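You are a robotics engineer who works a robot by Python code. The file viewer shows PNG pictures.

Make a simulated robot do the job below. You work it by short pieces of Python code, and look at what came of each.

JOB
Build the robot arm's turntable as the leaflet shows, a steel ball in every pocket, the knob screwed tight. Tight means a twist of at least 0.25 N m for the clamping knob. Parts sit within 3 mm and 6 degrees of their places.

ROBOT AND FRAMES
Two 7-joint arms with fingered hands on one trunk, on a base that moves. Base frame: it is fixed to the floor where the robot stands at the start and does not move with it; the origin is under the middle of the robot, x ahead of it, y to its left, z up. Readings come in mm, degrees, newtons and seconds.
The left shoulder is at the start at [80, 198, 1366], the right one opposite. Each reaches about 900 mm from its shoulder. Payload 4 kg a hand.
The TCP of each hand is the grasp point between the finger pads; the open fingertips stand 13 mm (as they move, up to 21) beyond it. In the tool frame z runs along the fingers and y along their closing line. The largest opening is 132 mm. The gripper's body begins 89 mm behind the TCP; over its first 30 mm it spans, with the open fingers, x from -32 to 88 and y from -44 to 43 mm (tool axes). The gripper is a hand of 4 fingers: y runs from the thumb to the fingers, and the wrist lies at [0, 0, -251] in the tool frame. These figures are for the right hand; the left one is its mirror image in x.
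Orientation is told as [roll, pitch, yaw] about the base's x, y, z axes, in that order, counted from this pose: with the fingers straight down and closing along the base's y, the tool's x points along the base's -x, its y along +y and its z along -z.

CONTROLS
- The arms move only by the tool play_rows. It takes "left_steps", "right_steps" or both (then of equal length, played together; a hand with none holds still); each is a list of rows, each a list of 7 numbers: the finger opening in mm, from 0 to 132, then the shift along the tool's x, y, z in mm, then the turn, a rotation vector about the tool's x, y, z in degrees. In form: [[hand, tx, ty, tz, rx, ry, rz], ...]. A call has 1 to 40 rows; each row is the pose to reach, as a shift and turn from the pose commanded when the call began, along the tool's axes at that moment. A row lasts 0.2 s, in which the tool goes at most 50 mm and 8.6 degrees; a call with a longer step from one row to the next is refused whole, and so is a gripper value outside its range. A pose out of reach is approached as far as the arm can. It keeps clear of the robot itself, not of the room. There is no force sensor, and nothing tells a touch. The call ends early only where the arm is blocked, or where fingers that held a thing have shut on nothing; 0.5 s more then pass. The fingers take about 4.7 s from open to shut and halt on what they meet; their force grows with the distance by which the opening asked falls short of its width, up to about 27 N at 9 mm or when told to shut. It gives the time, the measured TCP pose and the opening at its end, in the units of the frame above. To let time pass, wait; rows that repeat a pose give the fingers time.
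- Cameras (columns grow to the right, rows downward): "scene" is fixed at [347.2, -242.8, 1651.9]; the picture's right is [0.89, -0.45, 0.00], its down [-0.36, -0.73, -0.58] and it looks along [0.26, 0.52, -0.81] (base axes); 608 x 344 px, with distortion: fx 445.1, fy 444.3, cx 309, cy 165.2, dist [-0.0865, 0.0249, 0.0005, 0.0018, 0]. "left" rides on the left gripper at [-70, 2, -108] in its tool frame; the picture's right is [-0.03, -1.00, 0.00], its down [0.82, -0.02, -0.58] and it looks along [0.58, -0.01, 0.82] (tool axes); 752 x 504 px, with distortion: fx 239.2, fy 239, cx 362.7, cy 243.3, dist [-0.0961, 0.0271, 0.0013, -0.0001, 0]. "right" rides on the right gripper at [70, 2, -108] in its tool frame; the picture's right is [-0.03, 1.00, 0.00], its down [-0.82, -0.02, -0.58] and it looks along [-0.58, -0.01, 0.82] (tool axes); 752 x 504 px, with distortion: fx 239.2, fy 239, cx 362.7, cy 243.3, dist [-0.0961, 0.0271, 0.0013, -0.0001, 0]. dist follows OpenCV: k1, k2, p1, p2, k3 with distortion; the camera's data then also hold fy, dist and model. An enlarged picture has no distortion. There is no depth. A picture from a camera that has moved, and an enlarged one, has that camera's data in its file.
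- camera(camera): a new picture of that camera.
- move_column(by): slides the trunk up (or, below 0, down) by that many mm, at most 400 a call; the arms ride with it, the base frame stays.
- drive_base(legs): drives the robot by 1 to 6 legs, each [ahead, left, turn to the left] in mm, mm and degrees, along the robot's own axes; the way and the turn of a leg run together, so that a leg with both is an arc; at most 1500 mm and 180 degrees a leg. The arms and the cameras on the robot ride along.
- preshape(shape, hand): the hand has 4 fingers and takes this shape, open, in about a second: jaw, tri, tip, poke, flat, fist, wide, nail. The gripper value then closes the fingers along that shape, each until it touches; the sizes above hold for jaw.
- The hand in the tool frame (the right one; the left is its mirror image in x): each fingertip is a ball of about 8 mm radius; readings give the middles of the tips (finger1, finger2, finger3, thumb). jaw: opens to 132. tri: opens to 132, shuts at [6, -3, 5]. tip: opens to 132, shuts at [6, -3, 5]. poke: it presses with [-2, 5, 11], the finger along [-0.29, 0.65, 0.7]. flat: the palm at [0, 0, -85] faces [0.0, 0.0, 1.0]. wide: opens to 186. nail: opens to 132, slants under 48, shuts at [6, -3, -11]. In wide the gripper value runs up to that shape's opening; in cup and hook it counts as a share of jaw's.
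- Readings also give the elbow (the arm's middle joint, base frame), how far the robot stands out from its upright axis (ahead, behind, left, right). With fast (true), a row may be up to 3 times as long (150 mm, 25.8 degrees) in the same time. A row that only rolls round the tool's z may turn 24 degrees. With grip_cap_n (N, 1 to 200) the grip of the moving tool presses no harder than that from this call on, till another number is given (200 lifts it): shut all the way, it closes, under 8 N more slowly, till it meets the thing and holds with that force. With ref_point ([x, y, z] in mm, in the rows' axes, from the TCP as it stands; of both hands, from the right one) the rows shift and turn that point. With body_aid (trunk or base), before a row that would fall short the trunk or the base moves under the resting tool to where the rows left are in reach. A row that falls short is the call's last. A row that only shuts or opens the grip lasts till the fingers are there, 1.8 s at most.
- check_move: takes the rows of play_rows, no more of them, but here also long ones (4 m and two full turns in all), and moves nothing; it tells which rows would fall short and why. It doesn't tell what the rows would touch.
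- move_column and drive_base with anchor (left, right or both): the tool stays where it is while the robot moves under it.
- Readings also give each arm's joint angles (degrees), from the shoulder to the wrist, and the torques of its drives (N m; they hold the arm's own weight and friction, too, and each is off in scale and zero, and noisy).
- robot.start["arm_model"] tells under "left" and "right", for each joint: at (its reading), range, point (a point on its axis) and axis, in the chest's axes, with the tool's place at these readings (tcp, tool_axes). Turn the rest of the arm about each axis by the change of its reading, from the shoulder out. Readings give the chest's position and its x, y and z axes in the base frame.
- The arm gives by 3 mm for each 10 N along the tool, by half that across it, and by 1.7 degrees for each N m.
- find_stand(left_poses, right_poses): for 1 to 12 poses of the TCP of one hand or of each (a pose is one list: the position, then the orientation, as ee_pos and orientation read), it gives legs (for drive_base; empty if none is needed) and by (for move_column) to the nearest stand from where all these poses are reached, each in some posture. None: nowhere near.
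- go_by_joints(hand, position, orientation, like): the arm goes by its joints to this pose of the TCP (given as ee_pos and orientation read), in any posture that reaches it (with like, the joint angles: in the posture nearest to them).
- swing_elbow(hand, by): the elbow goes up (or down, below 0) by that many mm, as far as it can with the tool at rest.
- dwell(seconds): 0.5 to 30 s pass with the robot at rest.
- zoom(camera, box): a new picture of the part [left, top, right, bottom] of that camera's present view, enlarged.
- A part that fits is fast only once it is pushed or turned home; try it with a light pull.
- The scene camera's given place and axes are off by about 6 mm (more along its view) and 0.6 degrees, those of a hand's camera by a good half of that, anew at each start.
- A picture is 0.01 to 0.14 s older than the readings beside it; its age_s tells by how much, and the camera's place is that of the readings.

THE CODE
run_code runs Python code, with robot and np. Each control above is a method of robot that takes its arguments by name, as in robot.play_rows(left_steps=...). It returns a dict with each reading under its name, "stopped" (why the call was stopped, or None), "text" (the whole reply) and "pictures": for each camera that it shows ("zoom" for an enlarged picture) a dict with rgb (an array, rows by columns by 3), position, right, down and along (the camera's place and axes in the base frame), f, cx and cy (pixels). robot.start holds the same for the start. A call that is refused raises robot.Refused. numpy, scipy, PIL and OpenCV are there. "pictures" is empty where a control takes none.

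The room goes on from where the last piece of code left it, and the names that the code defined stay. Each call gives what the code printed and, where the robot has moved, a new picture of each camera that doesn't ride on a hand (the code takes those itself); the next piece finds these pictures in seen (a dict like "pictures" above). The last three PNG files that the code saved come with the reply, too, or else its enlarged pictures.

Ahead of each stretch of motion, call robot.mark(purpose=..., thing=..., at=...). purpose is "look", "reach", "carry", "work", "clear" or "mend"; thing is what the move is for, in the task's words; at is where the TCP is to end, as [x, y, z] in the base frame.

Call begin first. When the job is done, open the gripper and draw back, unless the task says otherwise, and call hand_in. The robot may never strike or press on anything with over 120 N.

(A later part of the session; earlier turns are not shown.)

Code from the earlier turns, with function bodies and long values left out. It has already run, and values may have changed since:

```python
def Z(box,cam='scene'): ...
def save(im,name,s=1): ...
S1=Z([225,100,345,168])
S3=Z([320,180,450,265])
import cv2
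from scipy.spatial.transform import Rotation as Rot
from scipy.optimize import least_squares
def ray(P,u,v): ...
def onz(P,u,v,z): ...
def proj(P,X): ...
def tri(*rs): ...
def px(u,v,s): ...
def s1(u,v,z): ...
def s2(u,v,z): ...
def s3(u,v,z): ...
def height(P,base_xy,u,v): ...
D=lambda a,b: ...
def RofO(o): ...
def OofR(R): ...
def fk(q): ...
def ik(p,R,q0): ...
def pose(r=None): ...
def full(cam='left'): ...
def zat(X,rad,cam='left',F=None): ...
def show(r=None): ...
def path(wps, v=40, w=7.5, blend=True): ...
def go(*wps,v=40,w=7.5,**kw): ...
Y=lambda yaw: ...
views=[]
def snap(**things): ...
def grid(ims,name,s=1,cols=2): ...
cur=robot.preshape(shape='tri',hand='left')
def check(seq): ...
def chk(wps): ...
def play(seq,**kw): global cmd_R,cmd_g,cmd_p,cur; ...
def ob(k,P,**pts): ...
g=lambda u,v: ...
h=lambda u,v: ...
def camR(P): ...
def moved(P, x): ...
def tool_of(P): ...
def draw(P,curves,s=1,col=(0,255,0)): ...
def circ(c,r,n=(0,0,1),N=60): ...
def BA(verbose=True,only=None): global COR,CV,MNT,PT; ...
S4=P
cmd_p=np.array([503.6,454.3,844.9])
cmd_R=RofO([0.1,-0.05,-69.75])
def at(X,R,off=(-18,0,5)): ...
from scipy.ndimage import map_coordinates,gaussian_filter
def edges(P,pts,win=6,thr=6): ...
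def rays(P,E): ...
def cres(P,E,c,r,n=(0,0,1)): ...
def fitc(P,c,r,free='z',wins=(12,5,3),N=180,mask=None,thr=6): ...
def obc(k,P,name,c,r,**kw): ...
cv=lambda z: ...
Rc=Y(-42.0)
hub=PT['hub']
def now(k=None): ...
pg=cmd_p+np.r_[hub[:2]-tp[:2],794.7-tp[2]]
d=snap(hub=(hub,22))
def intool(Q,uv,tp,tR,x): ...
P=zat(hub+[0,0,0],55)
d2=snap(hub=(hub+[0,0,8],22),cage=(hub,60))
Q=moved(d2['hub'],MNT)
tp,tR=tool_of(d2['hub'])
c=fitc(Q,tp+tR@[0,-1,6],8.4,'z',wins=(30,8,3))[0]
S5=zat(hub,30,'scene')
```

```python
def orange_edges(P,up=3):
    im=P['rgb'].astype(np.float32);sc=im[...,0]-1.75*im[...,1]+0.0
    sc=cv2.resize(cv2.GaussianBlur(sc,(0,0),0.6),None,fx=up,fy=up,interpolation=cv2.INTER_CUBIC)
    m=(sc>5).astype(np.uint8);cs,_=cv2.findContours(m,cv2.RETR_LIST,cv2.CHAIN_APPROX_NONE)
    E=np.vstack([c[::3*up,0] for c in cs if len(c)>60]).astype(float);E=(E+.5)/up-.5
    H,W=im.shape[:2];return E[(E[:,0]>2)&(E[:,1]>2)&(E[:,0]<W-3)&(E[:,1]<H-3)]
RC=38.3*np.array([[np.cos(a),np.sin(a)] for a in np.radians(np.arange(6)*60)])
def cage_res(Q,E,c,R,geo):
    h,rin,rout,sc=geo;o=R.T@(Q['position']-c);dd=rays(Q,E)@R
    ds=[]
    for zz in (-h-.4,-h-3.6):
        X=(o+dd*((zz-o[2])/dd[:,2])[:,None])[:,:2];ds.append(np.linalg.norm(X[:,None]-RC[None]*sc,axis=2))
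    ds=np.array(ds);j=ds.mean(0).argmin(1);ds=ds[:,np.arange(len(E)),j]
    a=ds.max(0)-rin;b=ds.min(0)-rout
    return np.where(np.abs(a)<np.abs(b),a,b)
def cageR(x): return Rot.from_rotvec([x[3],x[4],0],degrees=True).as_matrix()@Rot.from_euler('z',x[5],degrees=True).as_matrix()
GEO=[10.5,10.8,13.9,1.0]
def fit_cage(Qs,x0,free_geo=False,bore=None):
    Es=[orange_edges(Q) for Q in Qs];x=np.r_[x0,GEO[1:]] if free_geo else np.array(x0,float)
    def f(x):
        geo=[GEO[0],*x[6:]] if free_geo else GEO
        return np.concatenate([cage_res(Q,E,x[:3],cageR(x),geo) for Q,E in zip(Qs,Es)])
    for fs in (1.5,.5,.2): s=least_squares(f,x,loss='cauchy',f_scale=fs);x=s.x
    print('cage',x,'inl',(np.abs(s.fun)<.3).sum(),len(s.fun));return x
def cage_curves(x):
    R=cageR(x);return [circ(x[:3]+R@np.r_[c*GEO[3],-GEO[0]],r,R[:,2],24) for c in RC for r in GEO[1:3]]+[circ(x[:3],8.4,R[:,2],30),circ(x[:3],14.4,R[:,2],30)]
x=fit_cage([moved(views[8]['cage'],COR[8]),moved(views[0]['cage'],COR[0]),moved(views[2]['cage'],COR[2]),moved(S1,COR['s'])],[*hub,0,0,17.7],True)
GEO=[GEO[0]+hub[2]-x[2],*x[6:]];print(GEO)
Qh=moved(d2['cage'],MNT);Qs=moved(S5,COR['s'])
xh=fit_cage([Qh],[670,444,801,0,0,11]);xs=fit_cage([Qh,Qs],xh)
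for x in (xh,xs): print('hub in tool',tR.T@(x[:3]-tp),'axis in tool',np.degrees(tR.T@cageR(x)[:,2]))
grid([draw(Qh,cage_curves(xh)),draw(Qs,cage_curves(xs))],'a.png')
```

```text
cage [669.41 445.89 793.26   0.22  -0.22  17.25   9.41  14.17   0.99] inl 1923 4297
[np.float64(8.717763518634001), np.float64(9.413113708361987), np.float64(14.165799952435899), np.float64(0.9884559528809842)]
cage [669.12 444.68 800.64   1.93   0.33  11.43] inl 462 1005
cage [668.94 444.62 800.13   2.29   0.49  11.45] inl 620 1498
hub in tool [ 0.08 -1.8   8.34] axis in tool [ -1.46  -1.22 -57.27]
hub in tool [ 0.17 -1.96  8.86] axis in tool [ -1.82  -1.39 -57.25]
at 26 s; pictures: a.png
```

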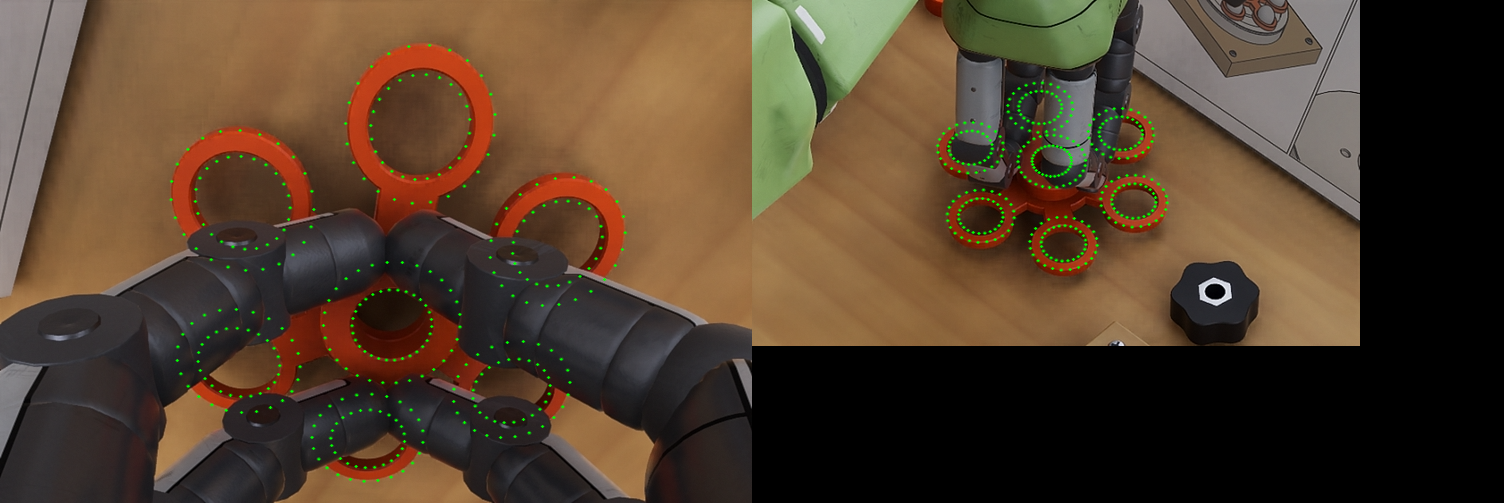

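```python
def orange_edges(P,up=3):
    im=P['rgb'].astype(np.float32);sc=im[...,0]-2.1*im[...,1]
    sc=cv2.resize(cv2.GaussianBlur(sc,(0,0),0.6),None,fx=up,fy=up,interpolation=cv2.INTER_CUBIC)
    m=(sc>3).astype(np.uint8);cs,_=cv2.findContours(m,cv2.RETR_LIST,cv2.CHAIN_APPROX_NONE)
    E=np.vstack([c[::3*up,0] for c in cs if len(c)>60]).astype(float);E=(E+.5)/up-.5
    H,W=im.shape[:2];return E[(E[:,0]>2)&(E[:,1]>2)&(E[:,0]<W-3)&(E[:,1]<H-3)]
GEO=[10.5,10.8,13.9,1.0]
Q8=moved(views[8]['cage'],COR[8])
x8=fit_cage([Q8,moved(views[0]['cage'],COR[0]),moved(views[2]['cage'],COR[2]),moved(S1,COR['s'])],[*hub,0,0,17.7],True)
GEO=[GEO[0]+hub[2]-x8[2],*x8[6:]];print(GEO);x8[2]=hub[2]
xh=fit_cage([Qh],[670,444,801,0,0,11]);xs=fit_cage([Qh,Qs],xh)
for x in (xh,xs): print('hub in tool',tR.T@(x[:3]-tp),'axis in tool',np.degrees(tR.T@cageR(x)[:,2]))
grid([draw(Qh,cage_curves(xh)),draw(Qs,cage_curves(xs)),draw(Q8,cage_curves(x8))],'a.png')
```

```text
cage [669.38 445.83 793.25   0.13  -0.28  17.25   9.69  13.94   0.99] inl 2044 4569
[np.float64(8.728328741699443), np.float64(9.688156452896719), np.float64(13.93696326756467), np.float64(0.9891427474765612)]
cage [669.25 444.62 800.88   1.83   0.22  11.41] inl 569 949
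cage [668.99 444.62 800.12   2.21   0.59  11.43] inl 633 1417
hub in tool [-0.05 -1.76  8.1 ] axis in tool [ -1.32  -1.22 -57.27]
hub in tool [ 0.14 -1.93  8.87] axis in tool [ -1.84  -1.26 -57.25]
at 26 s; pictures: a.png
```

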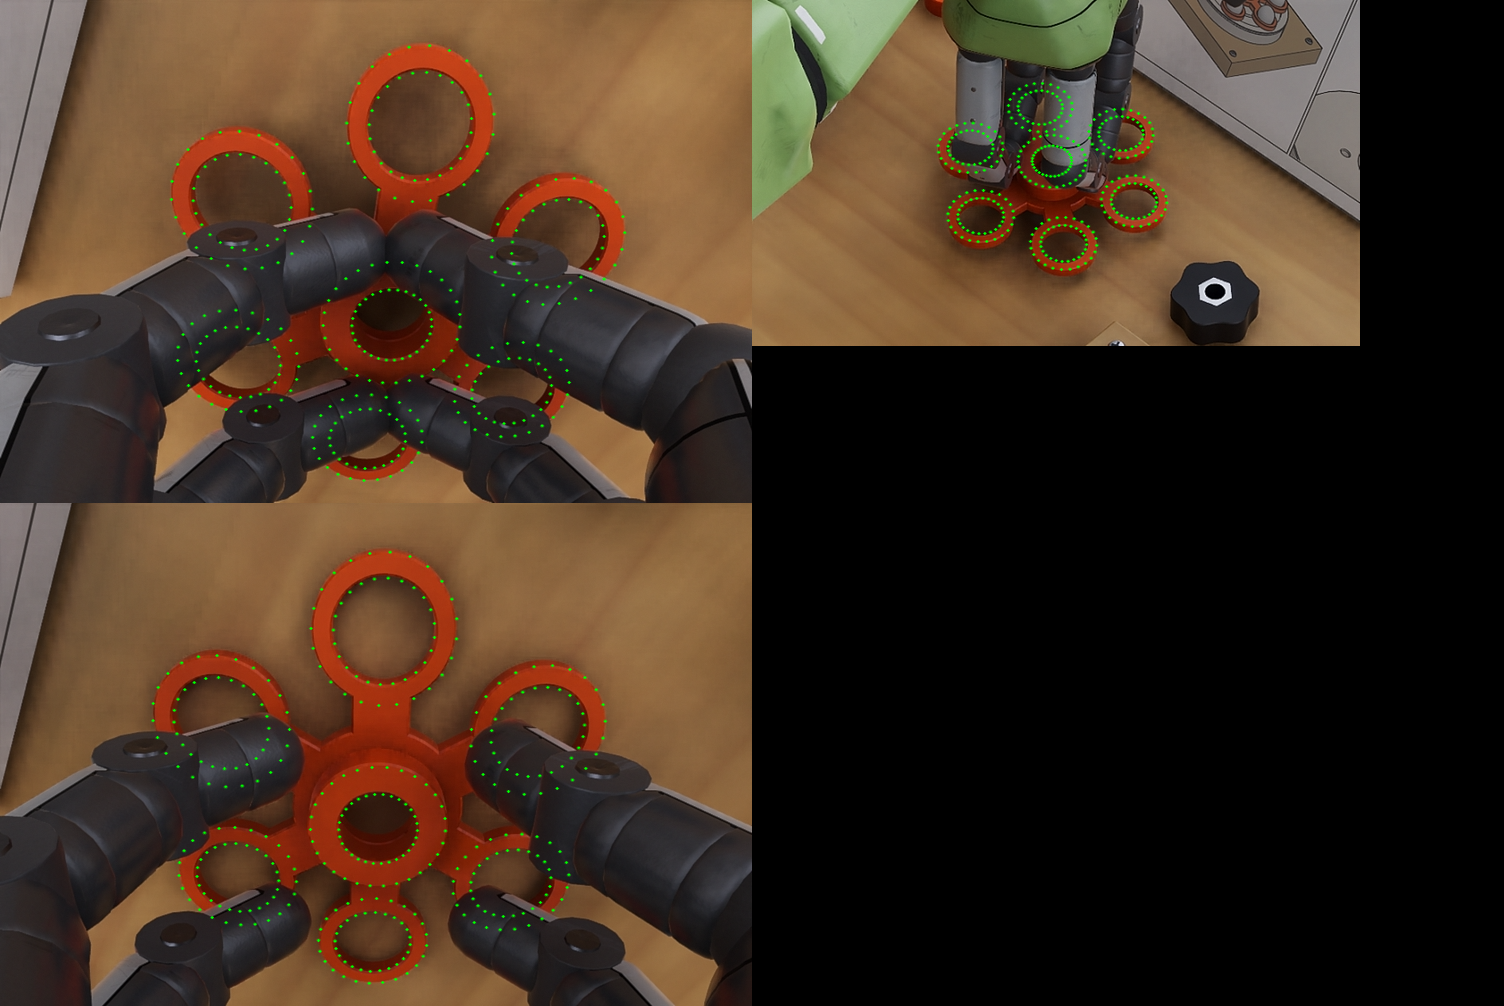

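```python
ax=tR.T@cageR(xh)[:,2]*0.5+tR.T@cageR(xs)[:,2]*0.5
def level(R,ax):
    a=R@ax;a/=np.linalg.norm(a);v=np.cross(a,[0,0,1.]);return Rot.from_rotvec(v/np.linalg.norm(v)*np.arcsin(np.linalg.norm(v))).as_matrix()@R
go((cmd_p+[-6,-10,14],level(Y(-45),ax),0,6))
d=snap(hub=(cmd_p-[0,0,6],22),cage=(cmd_p-[0,0,15],60))
Qh=moved(d['cage'],MNT);tp,tR=tool_of(d['hub'])
x=fit_cage([Qh],[*(tp+tR@[0,-1.8,8.2]),0,0,8.4]);print('hub in tool',tR.T@(x[:3]-tp),'axis in tool',np.degrees(tR.T@cageR(x)[:,2]))
grid([d['hub'],draw(Qh,cage_curves(x))],'a.png')
```

```text
t 27.8 pos [664.4, 435.9, 823.6] ori [-1.4, -1.3, -45.0] grip 10.1 stopped None | cmd [664.42 436.95 821.61] [ -1.24  -1.58 -44.98]
  tips [[-17.9, 6.7, 3.5], [17.5, 4.5, 2.2], [17.6, -8.3, 3.0], [-18.8, -6.5, 1.4]] 
  q [61.6, 8.0, 31.6, 54.5, 40.8, -117.1, 47.6] tau [1.19, 11.18, 12.31, 5.53, 0.05, -0.04, -0.04]
cage [661.9  434.84 814.36  -0.32   0.31   8.17] inl 492 924
hub in tool [ 0.02 -1.77  8.24] axis in tool [ -1.37  -1.2  -57.27]
at 28 s; pictures: scene, a.png
```

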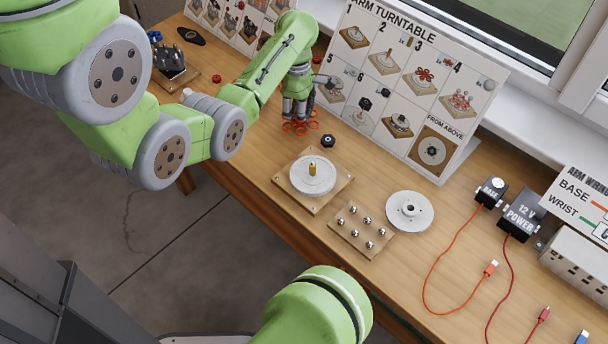

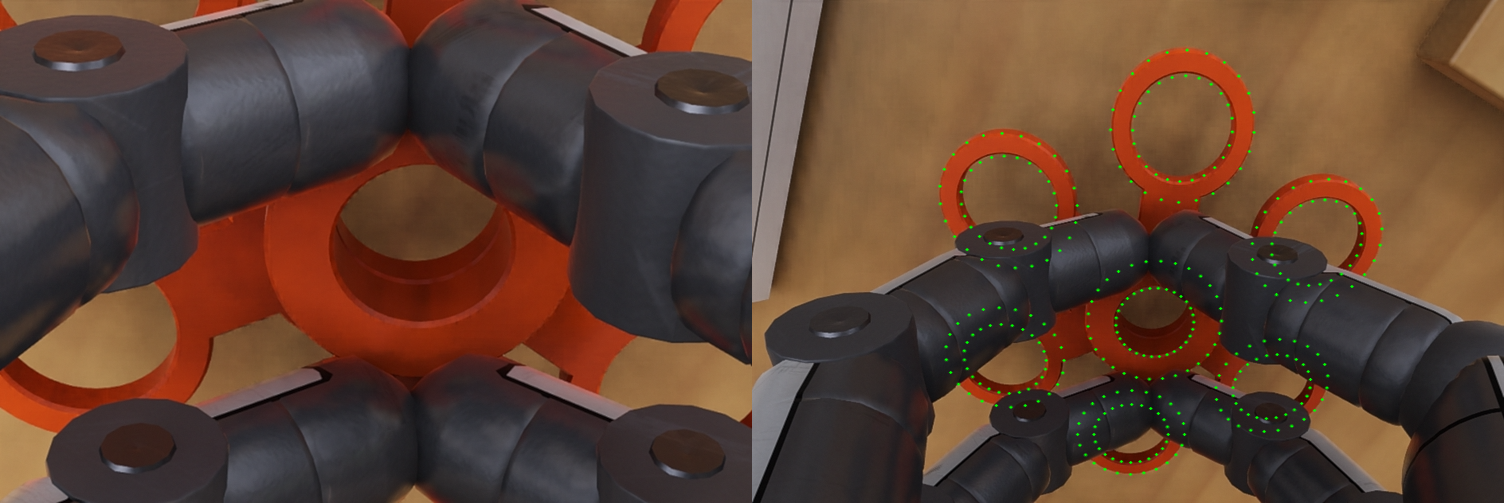

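```python
ax=tR.T@cageR(x)[:,2];hub_t=np.array([0,-1.8,8.3])
Rk=level(Y(-33),ax);AX=PT['race'].copy()
ph=at(np.r_[AX[:2],863.5],Rk,hub_t)+[0,1,-1.5];print(ph)
go(([652,400,868],level(Y(-42),ax),0,20),(ph+[2,12,16],Rk,0,25),(ph+[0,0,13],Rk,0,8),(ph,Rk,0,6))
d=snap(hub=(cmd_p-[0,0,10],22),cage=(cmd_p-[0,0,25],62),B=(PT['B'],8),C=(PT['C'],8))
S5=zat(PT['stud']-[0,0,10],30,'scene');save(S5['rgb'],'b.png',2)
grid([d['hub'],d['cage'],d['B'],d['C']],'a.png')
```

```text
[615.04 271.88 870.26]
t 30.9 pos [615.6, 270.2, 871.4] ori [-1.1, -1.3, -33.0] grip 10.1 stopped None | cmd [615.04 271.88 870.26] [ -1.2   -1.37 -32.99]
  tips [[-17.9, 6.7, 3.5], [17.5, 4.5, 2.2], [17.6, -8.3, 3.0], [-18.8, -6.5, 1.4]] 
  q [43.9, -28.1, 57.7, 74.0, 49.1, -130.4, 85.6] tau [1.01, 5.17, 11.36, 5.68, -0.05, 0.19, -0.13]
at 31 s; pictures: scene, b.png, a.png
```

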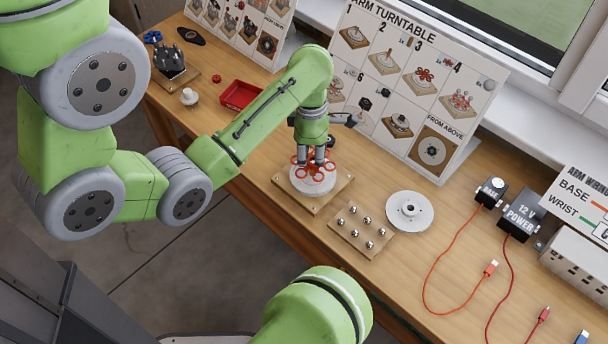

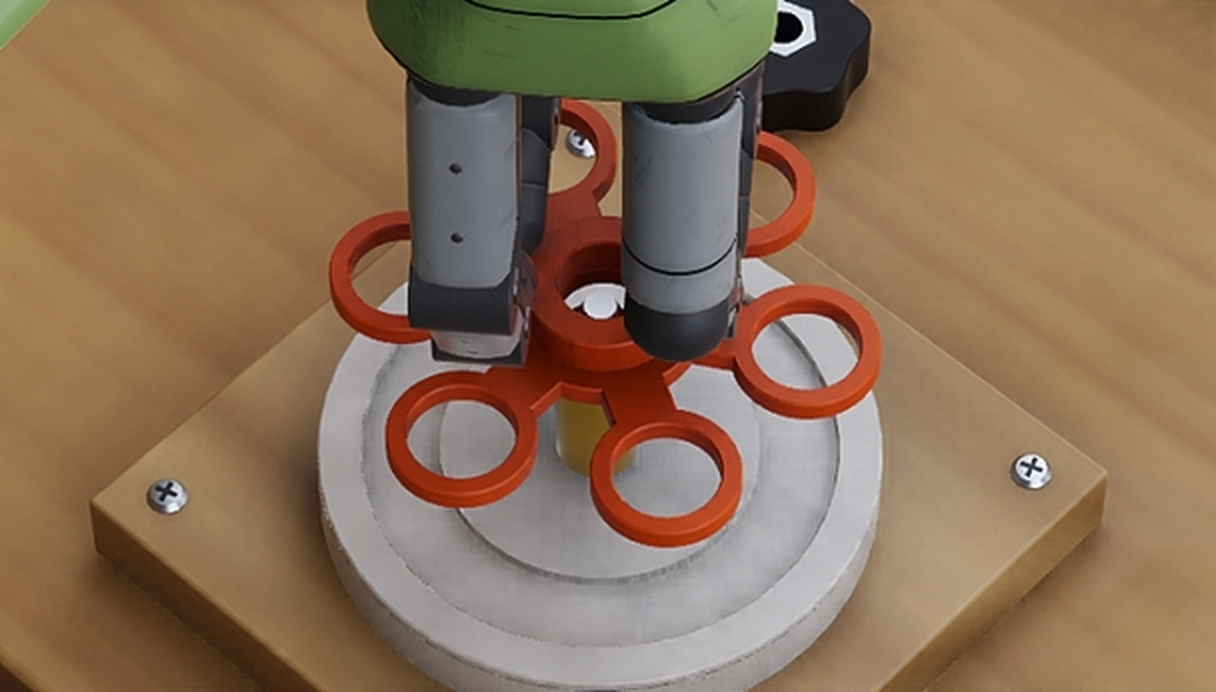

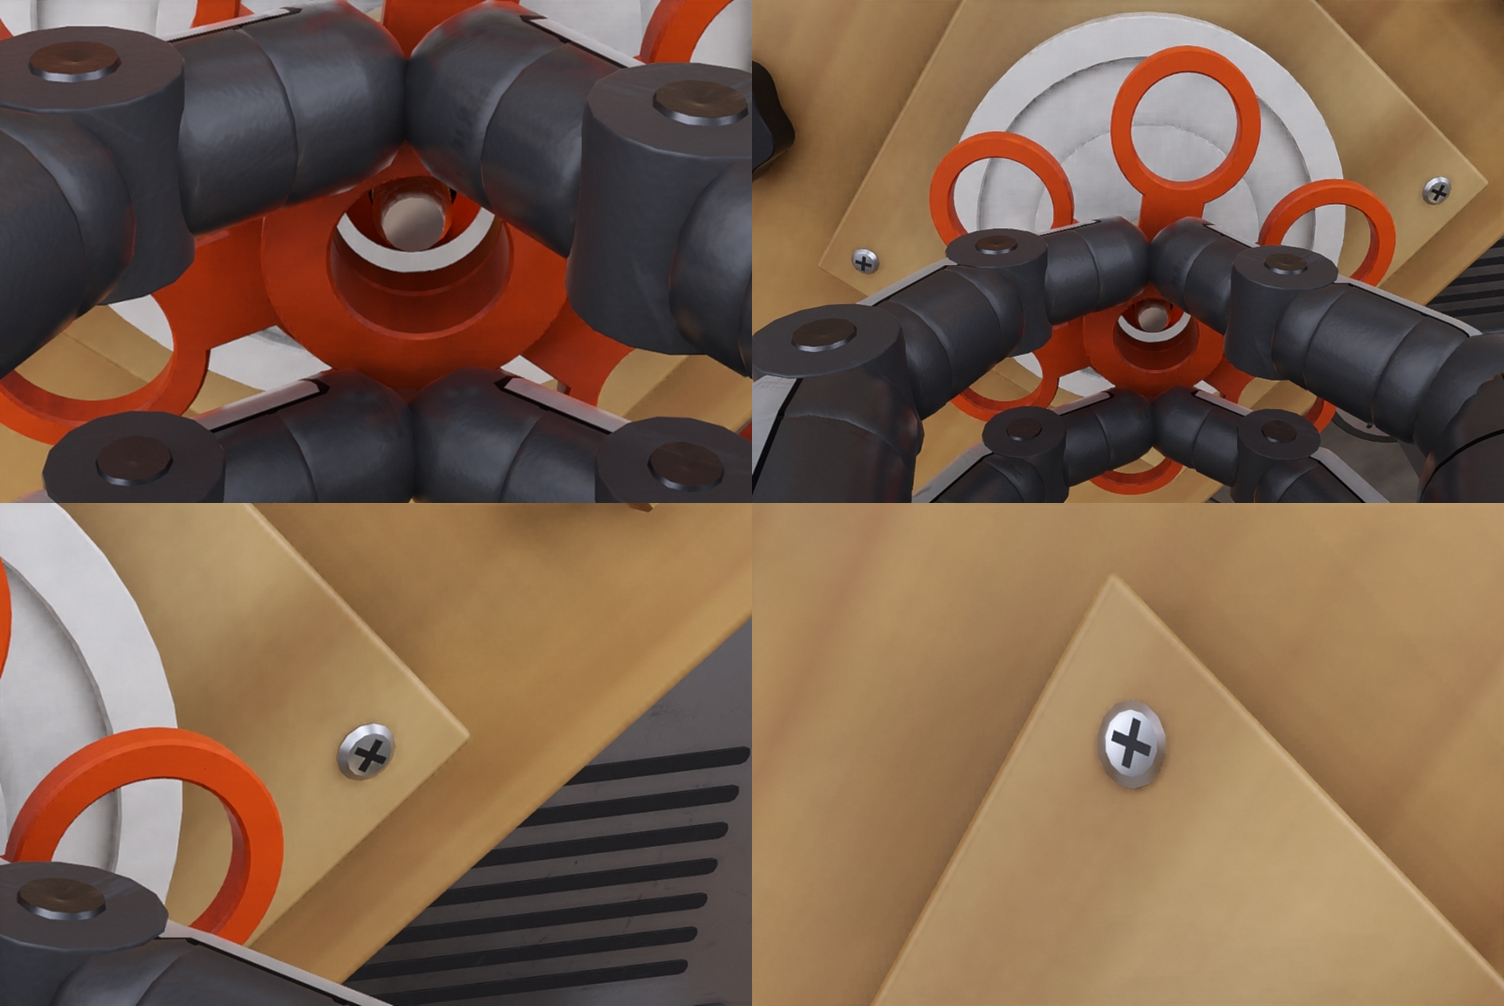

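```python
k=len(views)-1
ob(k,d['hub'],stud=(412.5,221));ob(k,d['cage'],A=g(863,263));ob(k,d['B'],B=g(369.5,755.5));ob(k,d['C'],C=g(1131,743))
Qh=moved(d['hub'],MNT);tp,tR=tool_of(d['hub']);Qs=moved(S5,COR['s'])
c=onz(Qh,420,252,863);c,r_,E=obc(k,d['hub'],'held2',c,8.4,wins=(5,3),thr=2,mask=lambda E:E[:,1]>215);print(c,r_,len(E))
c2,r2,E2=obc('s',S5,'held2',onz(Qs,*px(601,281,2),863),8.4,wins=(3,2),thr=3,mask=lambda E:E[:,0]<309);print(c2,r2,len(E2))
# sleeve top as left after release
Q7=moved(views[7]['sleeve'],COR[7]);st=fitc(Q7,onz(Q7,391,267,846.3),7.6,'r',wins=(5,3))[:2];print('sleeve top',st)
BA(only=['race','stud','held2','knob','plate'])
x=fit_cage([moved(d['cage'],COR[k]),moved(S5,COR['s'])],[*PT['held2'],0,0,20],True)
tp,tR=now();print(tp,tR.T@(PT['held2']-tp))
grid([draw(moved(d['hub'],COR[k]),[circ(PT['held2'],8.4),circ(PT['held2'],14.6),circ(st[0],8)]),draw(moved(S5,COR['s']),[circ(PT['held2'],8.4,N=30),circ(PT['held2'],14.6,N=30)],3)[200:700,550:1300]],'a.png')
```

```text
[614.59 269.36 863.  ] 8.485503711224844 112
[614.63 268.85 863.  ] 8.58123908152851 75
sleeve top (array([613.59, 269.19, 846.3 ]), np.float64(7.6177148552989955))
mount [-1.36  2.45  2.28  0.23  0.23  0.23] +- [0.31 0.55 0.78 0.1  0.09 0.09] rms 0.5503094955482954
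0 [-0.73 -0.33 -0.43  0.06 -0.06  0.05]
1 [-0.12 -0.19 -1.35 -0.02  0.01  0.03]
s [ 1.55  0.74 -1.57 -0.09  0.01  0.28]
r [-0.74 -1.59 -3.2   0.02  0.12 -0.11]
2 [-0.47 -0.29 -0.36 -0.05 -0.01  0.03]
3 [-0.6   0.13 -0.4  -0.08 -0.04  0.02]
5 [ 0.6  -1.25 -0.42 -0.06 -0.03 -0.06]
7 [ 0.32 -0.94 -0.22 -0.01 -0.04  0.04]
8 [ 0.69  0.19 -0.24 -0.03  0.01  0.  ]
13 [ 0.39 -0.26  0.26  0.01  0.04 -0.08]
race [614.18 269.4  809.56] [0.39 0.47 1.04]
stud [614.17 269.41 854.8 ] [0.39 0.46 0.94]
held2 [614.57 268.86 863.07] [0.43 0.48 0.99]
knob [700.42 355.75 792.48] [0.51 0.71 1.18]
plate [768.23  96.24 799.69] [1.13 0.69 1.6 ]
cage [614.39 269.01 863.23   0.06  -0.13  20.23  10.15  13.65   0.99] inl 1063 1600
[615.4  270.61 871.56] [-0.05 -1.75  8.53]
at 31 s; pictures: a.png
```

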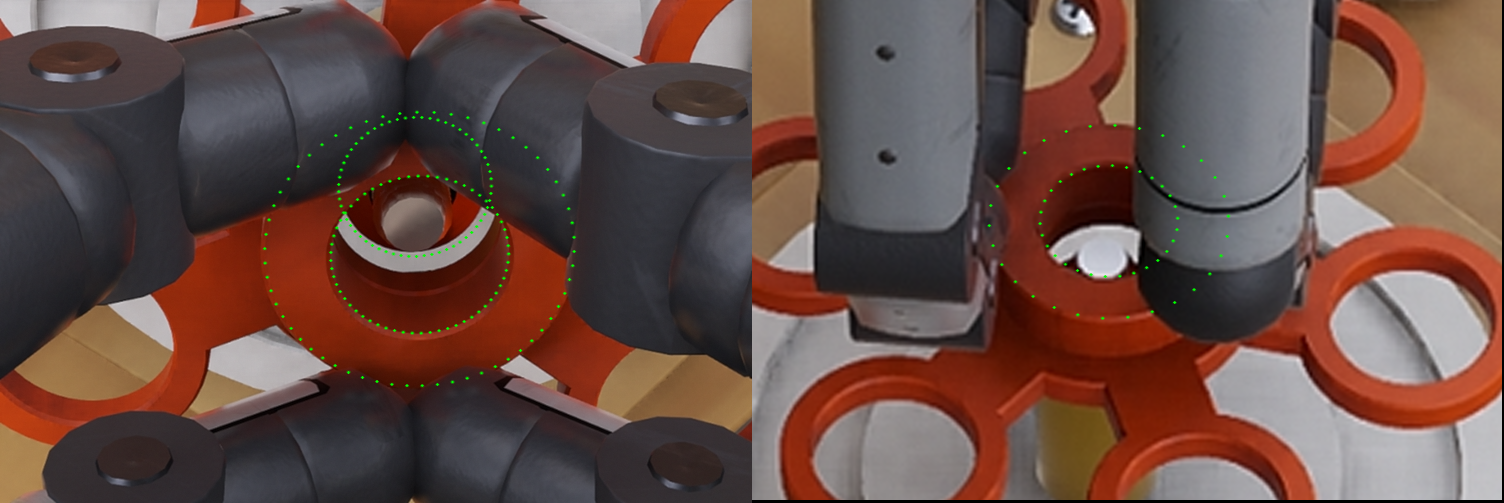

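```python
p0=cmd_p.copy()
play([(0,p0+dp,cmd_R) for dp in np.array([[-.9,.8,-0.5],[-1,.9,-2.5],[-1,.9,-5],[-1,.9,-8],[-1,.9,-11]])]);show()
d=snap(hub=(cmd_p-[0,0,10],22),cage=(cmd_p-[0,0,25],62))
S5=zat(PT['stud']-[0,0,10],30,'scene');save(S5['rgb'],'b.png',2)
x=fit_cage([moved(d['cage'],MNT)],[613.6,269.7,852,0,0,20])
grid([d['hub'],d['cage']],'a.png')
```

```text
t 32.5 pos [613.9, 269.8, 862.3] ori [-1.1, -1.2, -33.1] grip 10.1 stopped None | cmd [614.04 272.78 859.26] [ -1.2   -1.37 -32.99]
  tips [[-17.9, 6.7, 3.5], [17.5, 4.5, 2.2], [17.6, -8.3, 3.0], [-18.8, -6.5, 1.4]] 
  q [44.1, -27.7, 56.0, 74.0, 47.7, -128.3, 83.9] tau [1.31, 5.19, 10.86, 5.29, -0.06, -0.04, -0.11]
cage [612.89 269.86 853.82  -0.19  -0.06  20.23] inl 371 1008
at 32 s; pictures: scene, b.png, a.png
```

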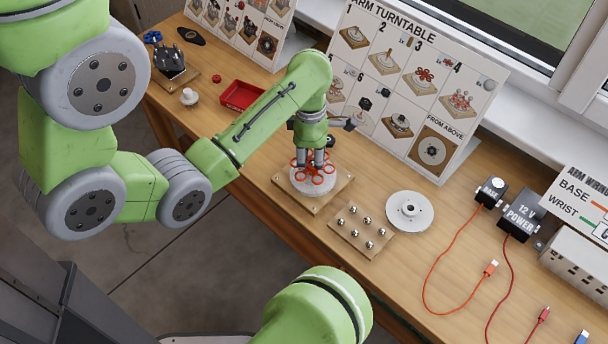

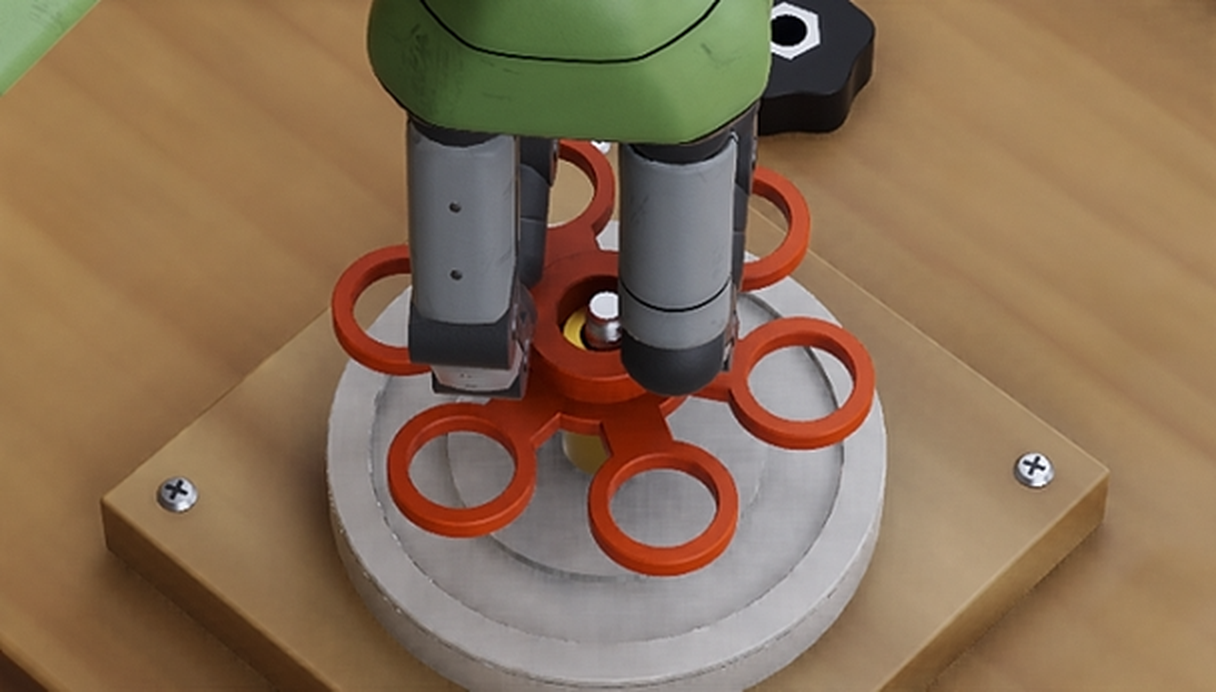

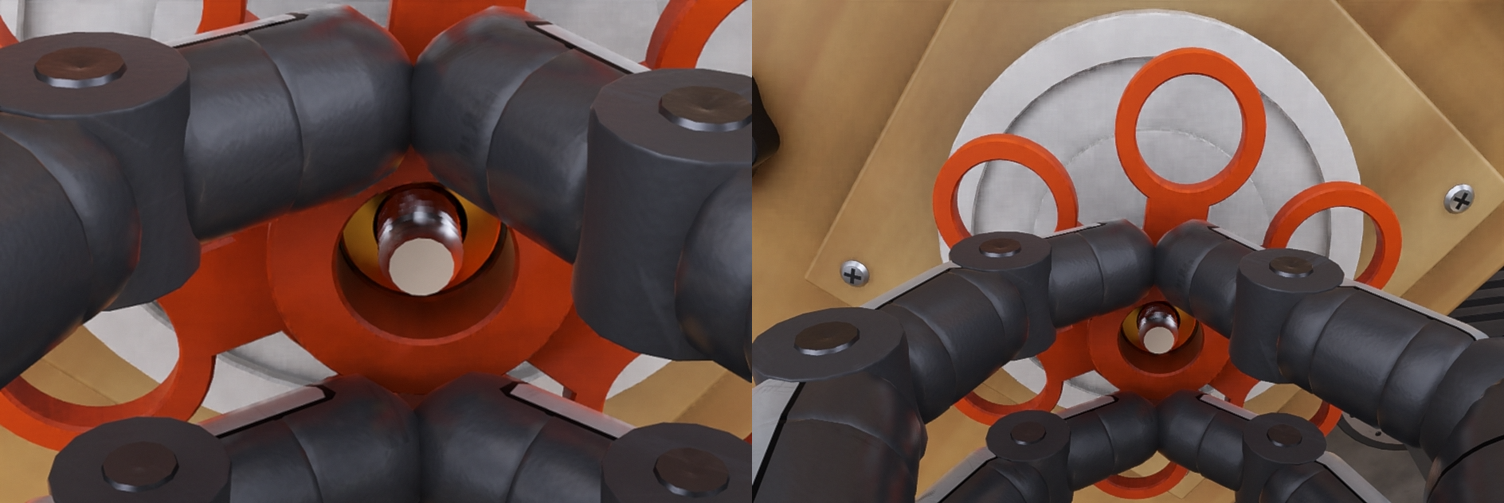

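```python
p0=cmd_p.copy()
play(path([(p0+[0.4,0,-30.5],cmd_R,0,8)]));show()
robot.mark(purpose='clear',thing='ball cage',at=[614,271,880])
play([(34,cmd_p,cmd_R)]);show()
d=snap(hub=(cmd_p-[0,0,10],22),cage=(cmd_p-[0,0,15],62))
S5=zat(PT['stud']-[0,0,30],30,'scene');save(S5['rgb'],'b.png',2)
x=fit_cage([moved(d['cage'],MNT)],[613.6,269.7,824,0,0,20])
grid([d['hub'],d['cage']],'a.png')
for n in ['b1','b2','b3','b4','b5','b6']: print(n,PT[n])
```

```text
t 33.8 pos [615.3, 271.6, 831.7] ori [-1.1, -1.4, -33.0] grip 10.1 stopped None | cmd [614.44 272.78 828.76] [ -1.2   -1.37 -32.99]
  tips [[-17.9, 6.7, 3.5], [17.5, 4.5, 2.2], [17.6, -8.3, 3.0], [-18.8, -6.5, 1.4]] 
  q [44.2, -25.5, 51.1, 72.6, 43.7, -121.7, 79.7] tau [1.85, 5.35, 9.99, 4.76, -0.23, 0.05, -0.13]
t 35.3 pos [613.3, 270.6, 831.2] ori [-1.0, -1.4, -33.0] grip 33.9 stopped None | cmd [614.44 272.78 828.76] [ -1.2   -1.37 -32.99]
  tips [[-18.3, 26.2, 5.3], [18.1, 23.4, 3.8], [18.5, -25.6, 5.5], [-18.6, -25.3, 5.6]] 
  q [44.2, -25.4, 50.9, 72.6, 43.4, -121.5, 79.6] tau [1.09, 5.42, 10.48, 4.87, -0.1, 0.08, -0.05]
cage [613.88 270.99 823.13   0.36  -0.06  18.27] inl 438 1051
b1 [613.12 135.22 798.02]
b2 [627.    97.78 798.02]
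b3 [640.65  60.42 797.99]
b4 [652.67 149.77 797.99]
b5 [666.34 112.22 798.01]
b6 [680.21  75.04 798.01]
at 35 s; pictures: scene, b.png, a.png
```

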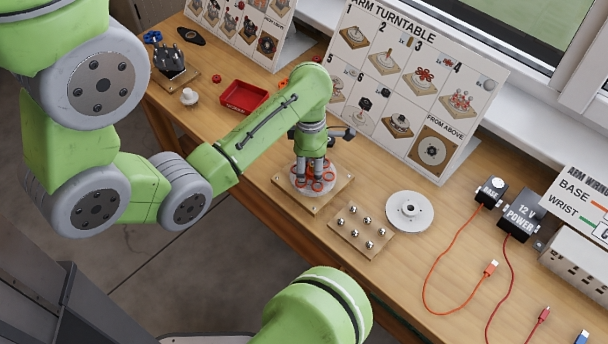

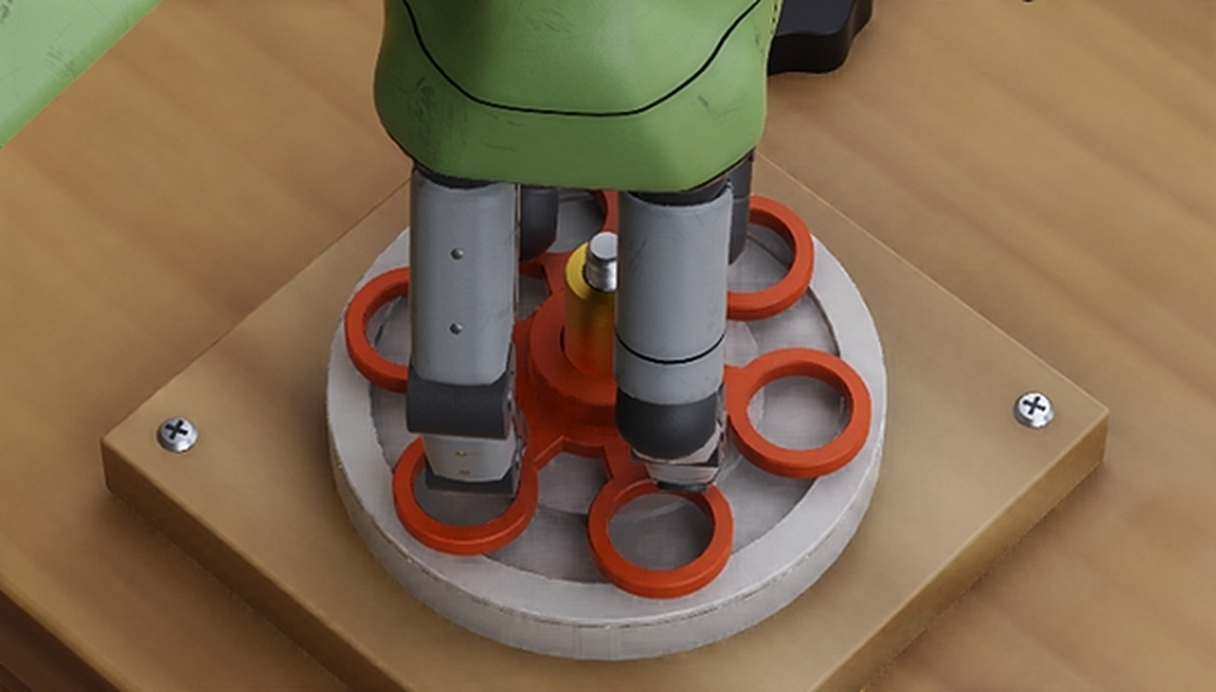

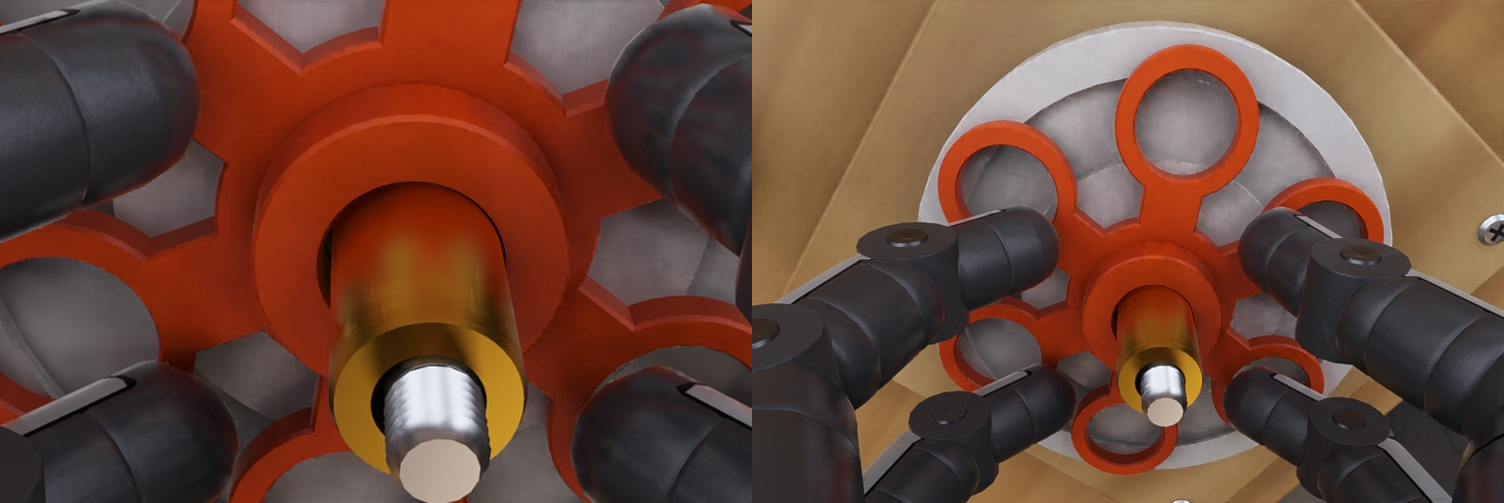

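```python
Rb_=Y(-20);pb=at(PT['b1']+[0,0,4.5],Rb_)
robot.mark(purpose='reach',thing='steel ball 1',at=pb.tolist())
go((cmd_p+[0,0,52],Y(-33),34,20),(pb+[0,0,55],Rb_,30,35),(pb+[0,1,14],Rb_,30,18))
d=snap(ball=(PT['b1'],20),tray=(PT['b1']+[20,-10,0],60),B=(PT['B'],8))
S5=zat(PT['b1']+[15,-15,0],30,'scene');save(S5['rgb'],'b.png',2)
Q=moved(d['ball'],MNT)
grid([draw(Q,[circ(PT['b1'],9.5,PT['b1']-Q['position'])]),d['tray'],d['B'],d['full']],'a.png')
```

```text
t 38.7 pos [597.1, 141.3, 823.3] ori [0.0, 0.3, -20.1] grip 30.0 stopped None | cmd [596.21 142.37 821.52] [  0.   0. -20.]
  tips [[-18.2, 23.2, 4.7], [18.1, 23.3, 4.9], [17.7, -23.5, 5.2], [-18.7, -23.3, 6.1]] 
  q [20.1, -35.4, 58.1, 72.5, 39.3, -117.2, 113.9] tau [1.25, 4.24, 10.59, 5.24, -0.05, 0.09, -0.1]
at 39 s; pictures: scene, b.png, a.png
```

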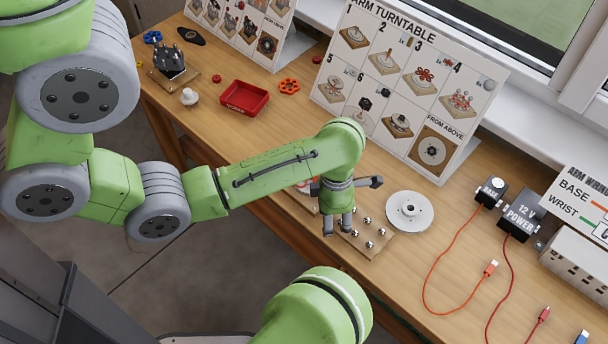

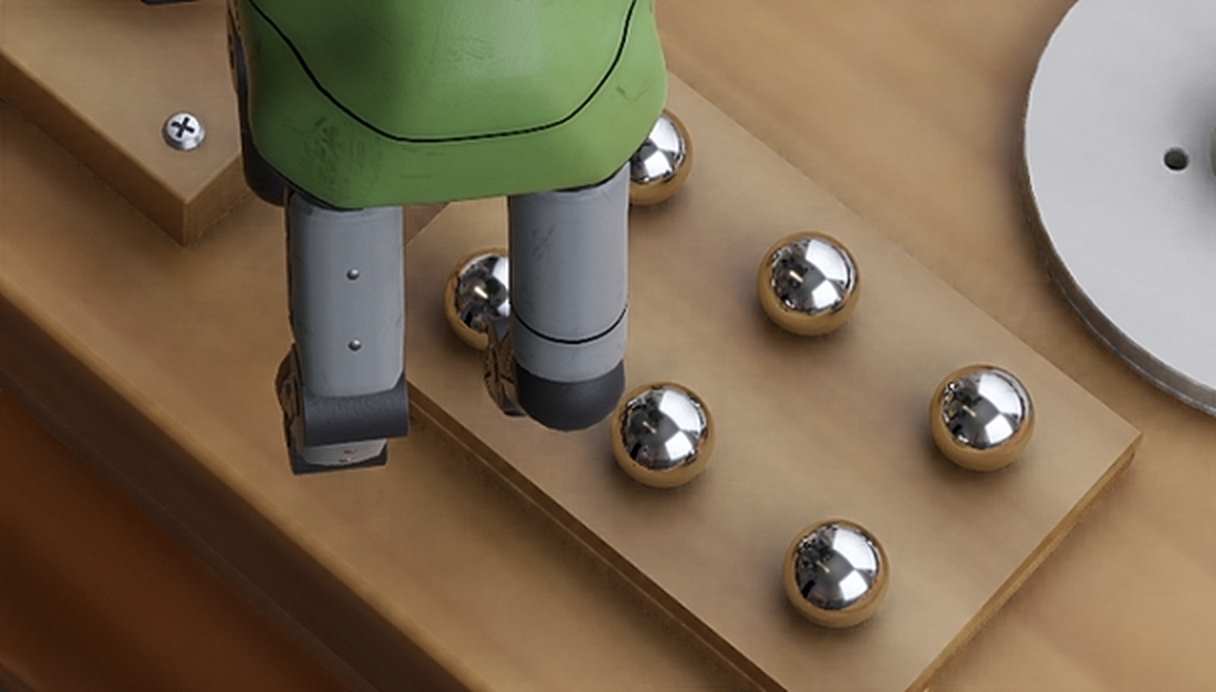

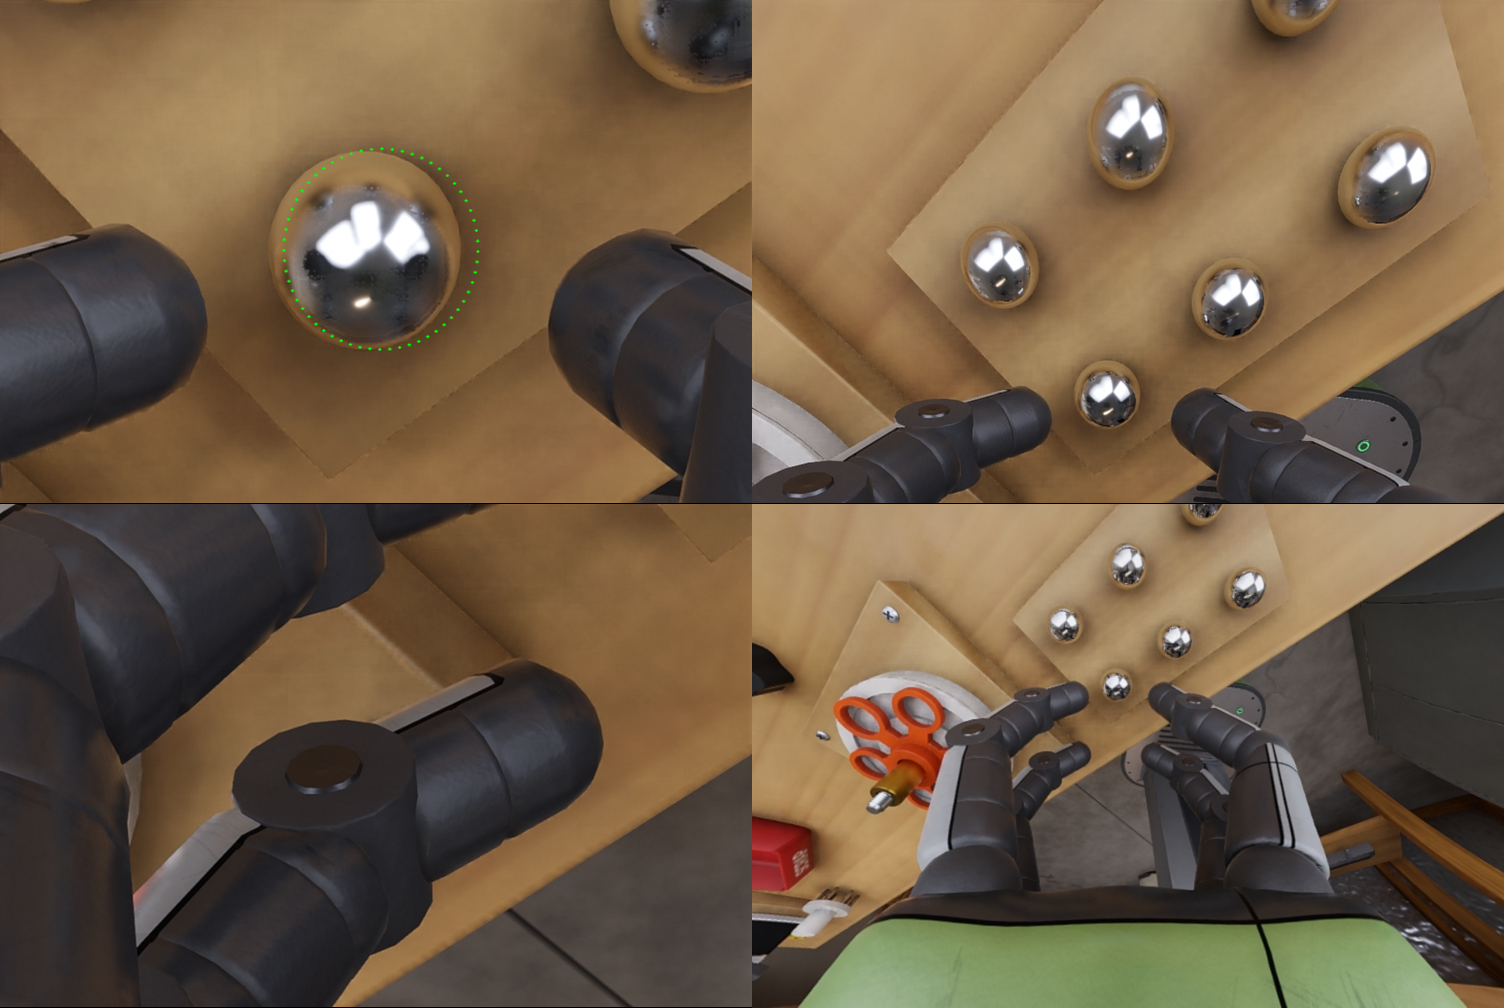

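```python
def sil(Q,c,r,N=120):
    v=c-Q['position'];D=np.linalg.norm(v);return circ(c,r/np.sqrt(1-(r/D)**2),v,N)
def fits(Q,c,r=9.5,free='r',wins=(6,3),thr=2,mask=None):
    c=np.array(c,float)
    for w in wins:
        E=edges(Q,sil(Q,c,r),w,thr)
        if mask is not None: E=E[mask(E)]
        dd=rays(Q,E);sc=np.linalg.norm(c-Q['position'])/Q['f']
        un=(lambda x:(x,r)) if free=='z' else (lambda x:(np.r_[x[:2],c[2]],x[2] if free=='r' else r))
        f=lambda x:np.linalg.norm(np.cross(un(x)[0]-Q['position'],dd),axis=1)-un(x)[1]
        x=c.copy() if free=='z' else np.r_[c[:2],r]
        for fs in (w/3,.7): x=least_squares(f,x,loss='cauchy',f_scale=fs*sc).x
        n=(np.abs(f(x))<1.5*sc).sum();c,r=un(x)
    return c,r,n
def findball(Q,c,r=9.45,rng=4):
    # coarse search of the outline at fixed height, then a fine fit
    im=gaussian_filter(Q['rgb'].astype(float).mean(2),1.5);gy,gx=np.gradient(im);best=(-1,None)
    for dx in np.arange(-rng,rng+.01,.2):
        for dy in np.arange(-rng,rng+.01,.2):
            cc=c+[dx,dy,0];uv=proj(Q,sil(Q,cc,r,72));n=uv-uv.mean(0);n/=np.linalg.norm(n,axis=1)[:,None]
            a=map_coordinates(gx,uv.T[::-1],order=1);b=map_coordinates(gy,uv.T[::-1],order=1)
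            s=(np.abs(a*n[:,0]+b*n[:,1])**4/(a*a+b*b+1.)**2).sum()
            if s>best[0]: best=(s,cc)
    return fits(Q,best[1],r,'r',(4,2.5))
k=len(views)-1;ims=[]
for P,L in [(d['ball'],{'b1':(365,250)}),(d['tray'],{'b2':g(1230,298),'b3':g(1387,178),'b4':g(1000,266),'b5':g(1131,133)})]:
    Q=moved(P,MNT);cv=[]
    for n,uv in L.items():
        c,r_,m=fits(Q,onz(Q,*uv,798),wins=(3,2));print(n,c,r_,m);ob(k,P,**{n:tuple(proj(Q,c))});cv.append(sil(Q,c,r_,40))
    ims.append(draw(Q,cv))
Q=moved(S5,COR['s']);cv=[]
for n in ['b2','b3','b5','b6']:
    c,r_,m=fits(Q,PT[n],wins=(2,1.5));print(n,c,r_,m);ob('s',S5,**{n:tuple(proj(Q,c))});cv.append(sil(Q,c,r_,30))
ims.append(draw(Q,cv))
ob(k,d['ball'],t1=(328,478));ob(k,d['tray'],t4=g(887,252));ob('s',S3,t1=px(133,357,2),t4=px(332,161,2));ob(0,views[0]['balls'],t4=g(962,682),t1=g(1146,869))
BA(only=['race','stud','b1','b2','b3','b4','b5','b6','t1','t4','plate'])
tp,tR=now();print(tp,tR.T@(PT['b1']-tp))
grid(ims,'a.png')
```

```text
b1 [613.53 136.73 798.  ] 9.370163443977448 115
b2 [627.25  99.61 798.  ] 9.362518508617123 87
b3 [640.8   62.73 798.  ] 9.138874566455968 75
b4 [652.63 150.95 798.  ] 9.25599508840139 90
b5 [666.19 113.95 798.  ] 9.307999324404731 95
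b2 [626.9   97.89 798.02] 9.338553473956322 100
b3 [640.58  60.41 797.99] 9.403026492085848 98
b5 [666.39 112.41 798.01] 9.413177334410967 110
b6 [680.09  74.81 798.01] 9.424157048432972 94
mount [-1.36  2.51  2.28  0.23  0.25  0.25] +- [0.3  0.54 0.77 0.1  0.09 0.09] rms 0.6284825479907407
0 [-1.07 -0.29 -0.3   0.05 -0.06  0.05]
1 [-0.15 -0.17 -1.37 -0.03  0.01  0.04]
s [ 2.37  0.47 -1.13 -0.1  -0.04  0.32]
r [-0.43 -2.22 -2.77  0.04  0.15 -0.03]
2 [-0.49 -0.28 -0.33 -0.05 -0.01  0.03]
3 [-0.61  0.16 -0.4  -0.08 -0.04  0.02]
5 [ 0.64 -1.23 -0.4  -0.07 -0.03 -0.06]
7 [ 0.38 -0.86 -0.22 -0.01 -0.04  0.04]
8 [ 0.69  0.23 -0.23 -0.03  0.01  0.  ]
13 [ 0.41 -0.16  0.31  0.01  0.04 -0.08]
16 [ 0.84 -0.38 -0.89 -0.09  0.03  0.01]
race [614.05 269.42 809.84] [0.38 0.45 1.03]
stud [614.05 269.43 855.03] [0.37 0.44 0.93]
b1 [613.2  135.77 797.13] [0.5  0.41 0.99]
b2 [627.07  98.28 797.14] [0.54 0.42 0.99]
b3 [640.75  60.88 797.09] [0.58 0.45 0.99]
b4 [652.76 150.23 797.11] [0.51 0.41 1.  ]
b5 [666.47 112.74 797.13] [0.54 0.41 1.  ]
b6 [680.31  75.42 797.12] [0.63 0.47 1.  ]
t1 [586.82 148.91 790.65] [0.52 0.43 1.08]
t4 [664.41 177.14 791.34] [0.53 0.59 1.48]
plate [768.44  96.66 798.77] [0.99 0.63 1.38]
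outlier s t1 [ 1.71 -2.64]
outlier 0 t1 [1.01 2.71]
[597.03 141.16 822.78] [-17.1    0.49  25.6 ]
at 39 s; pictures: a.png
```

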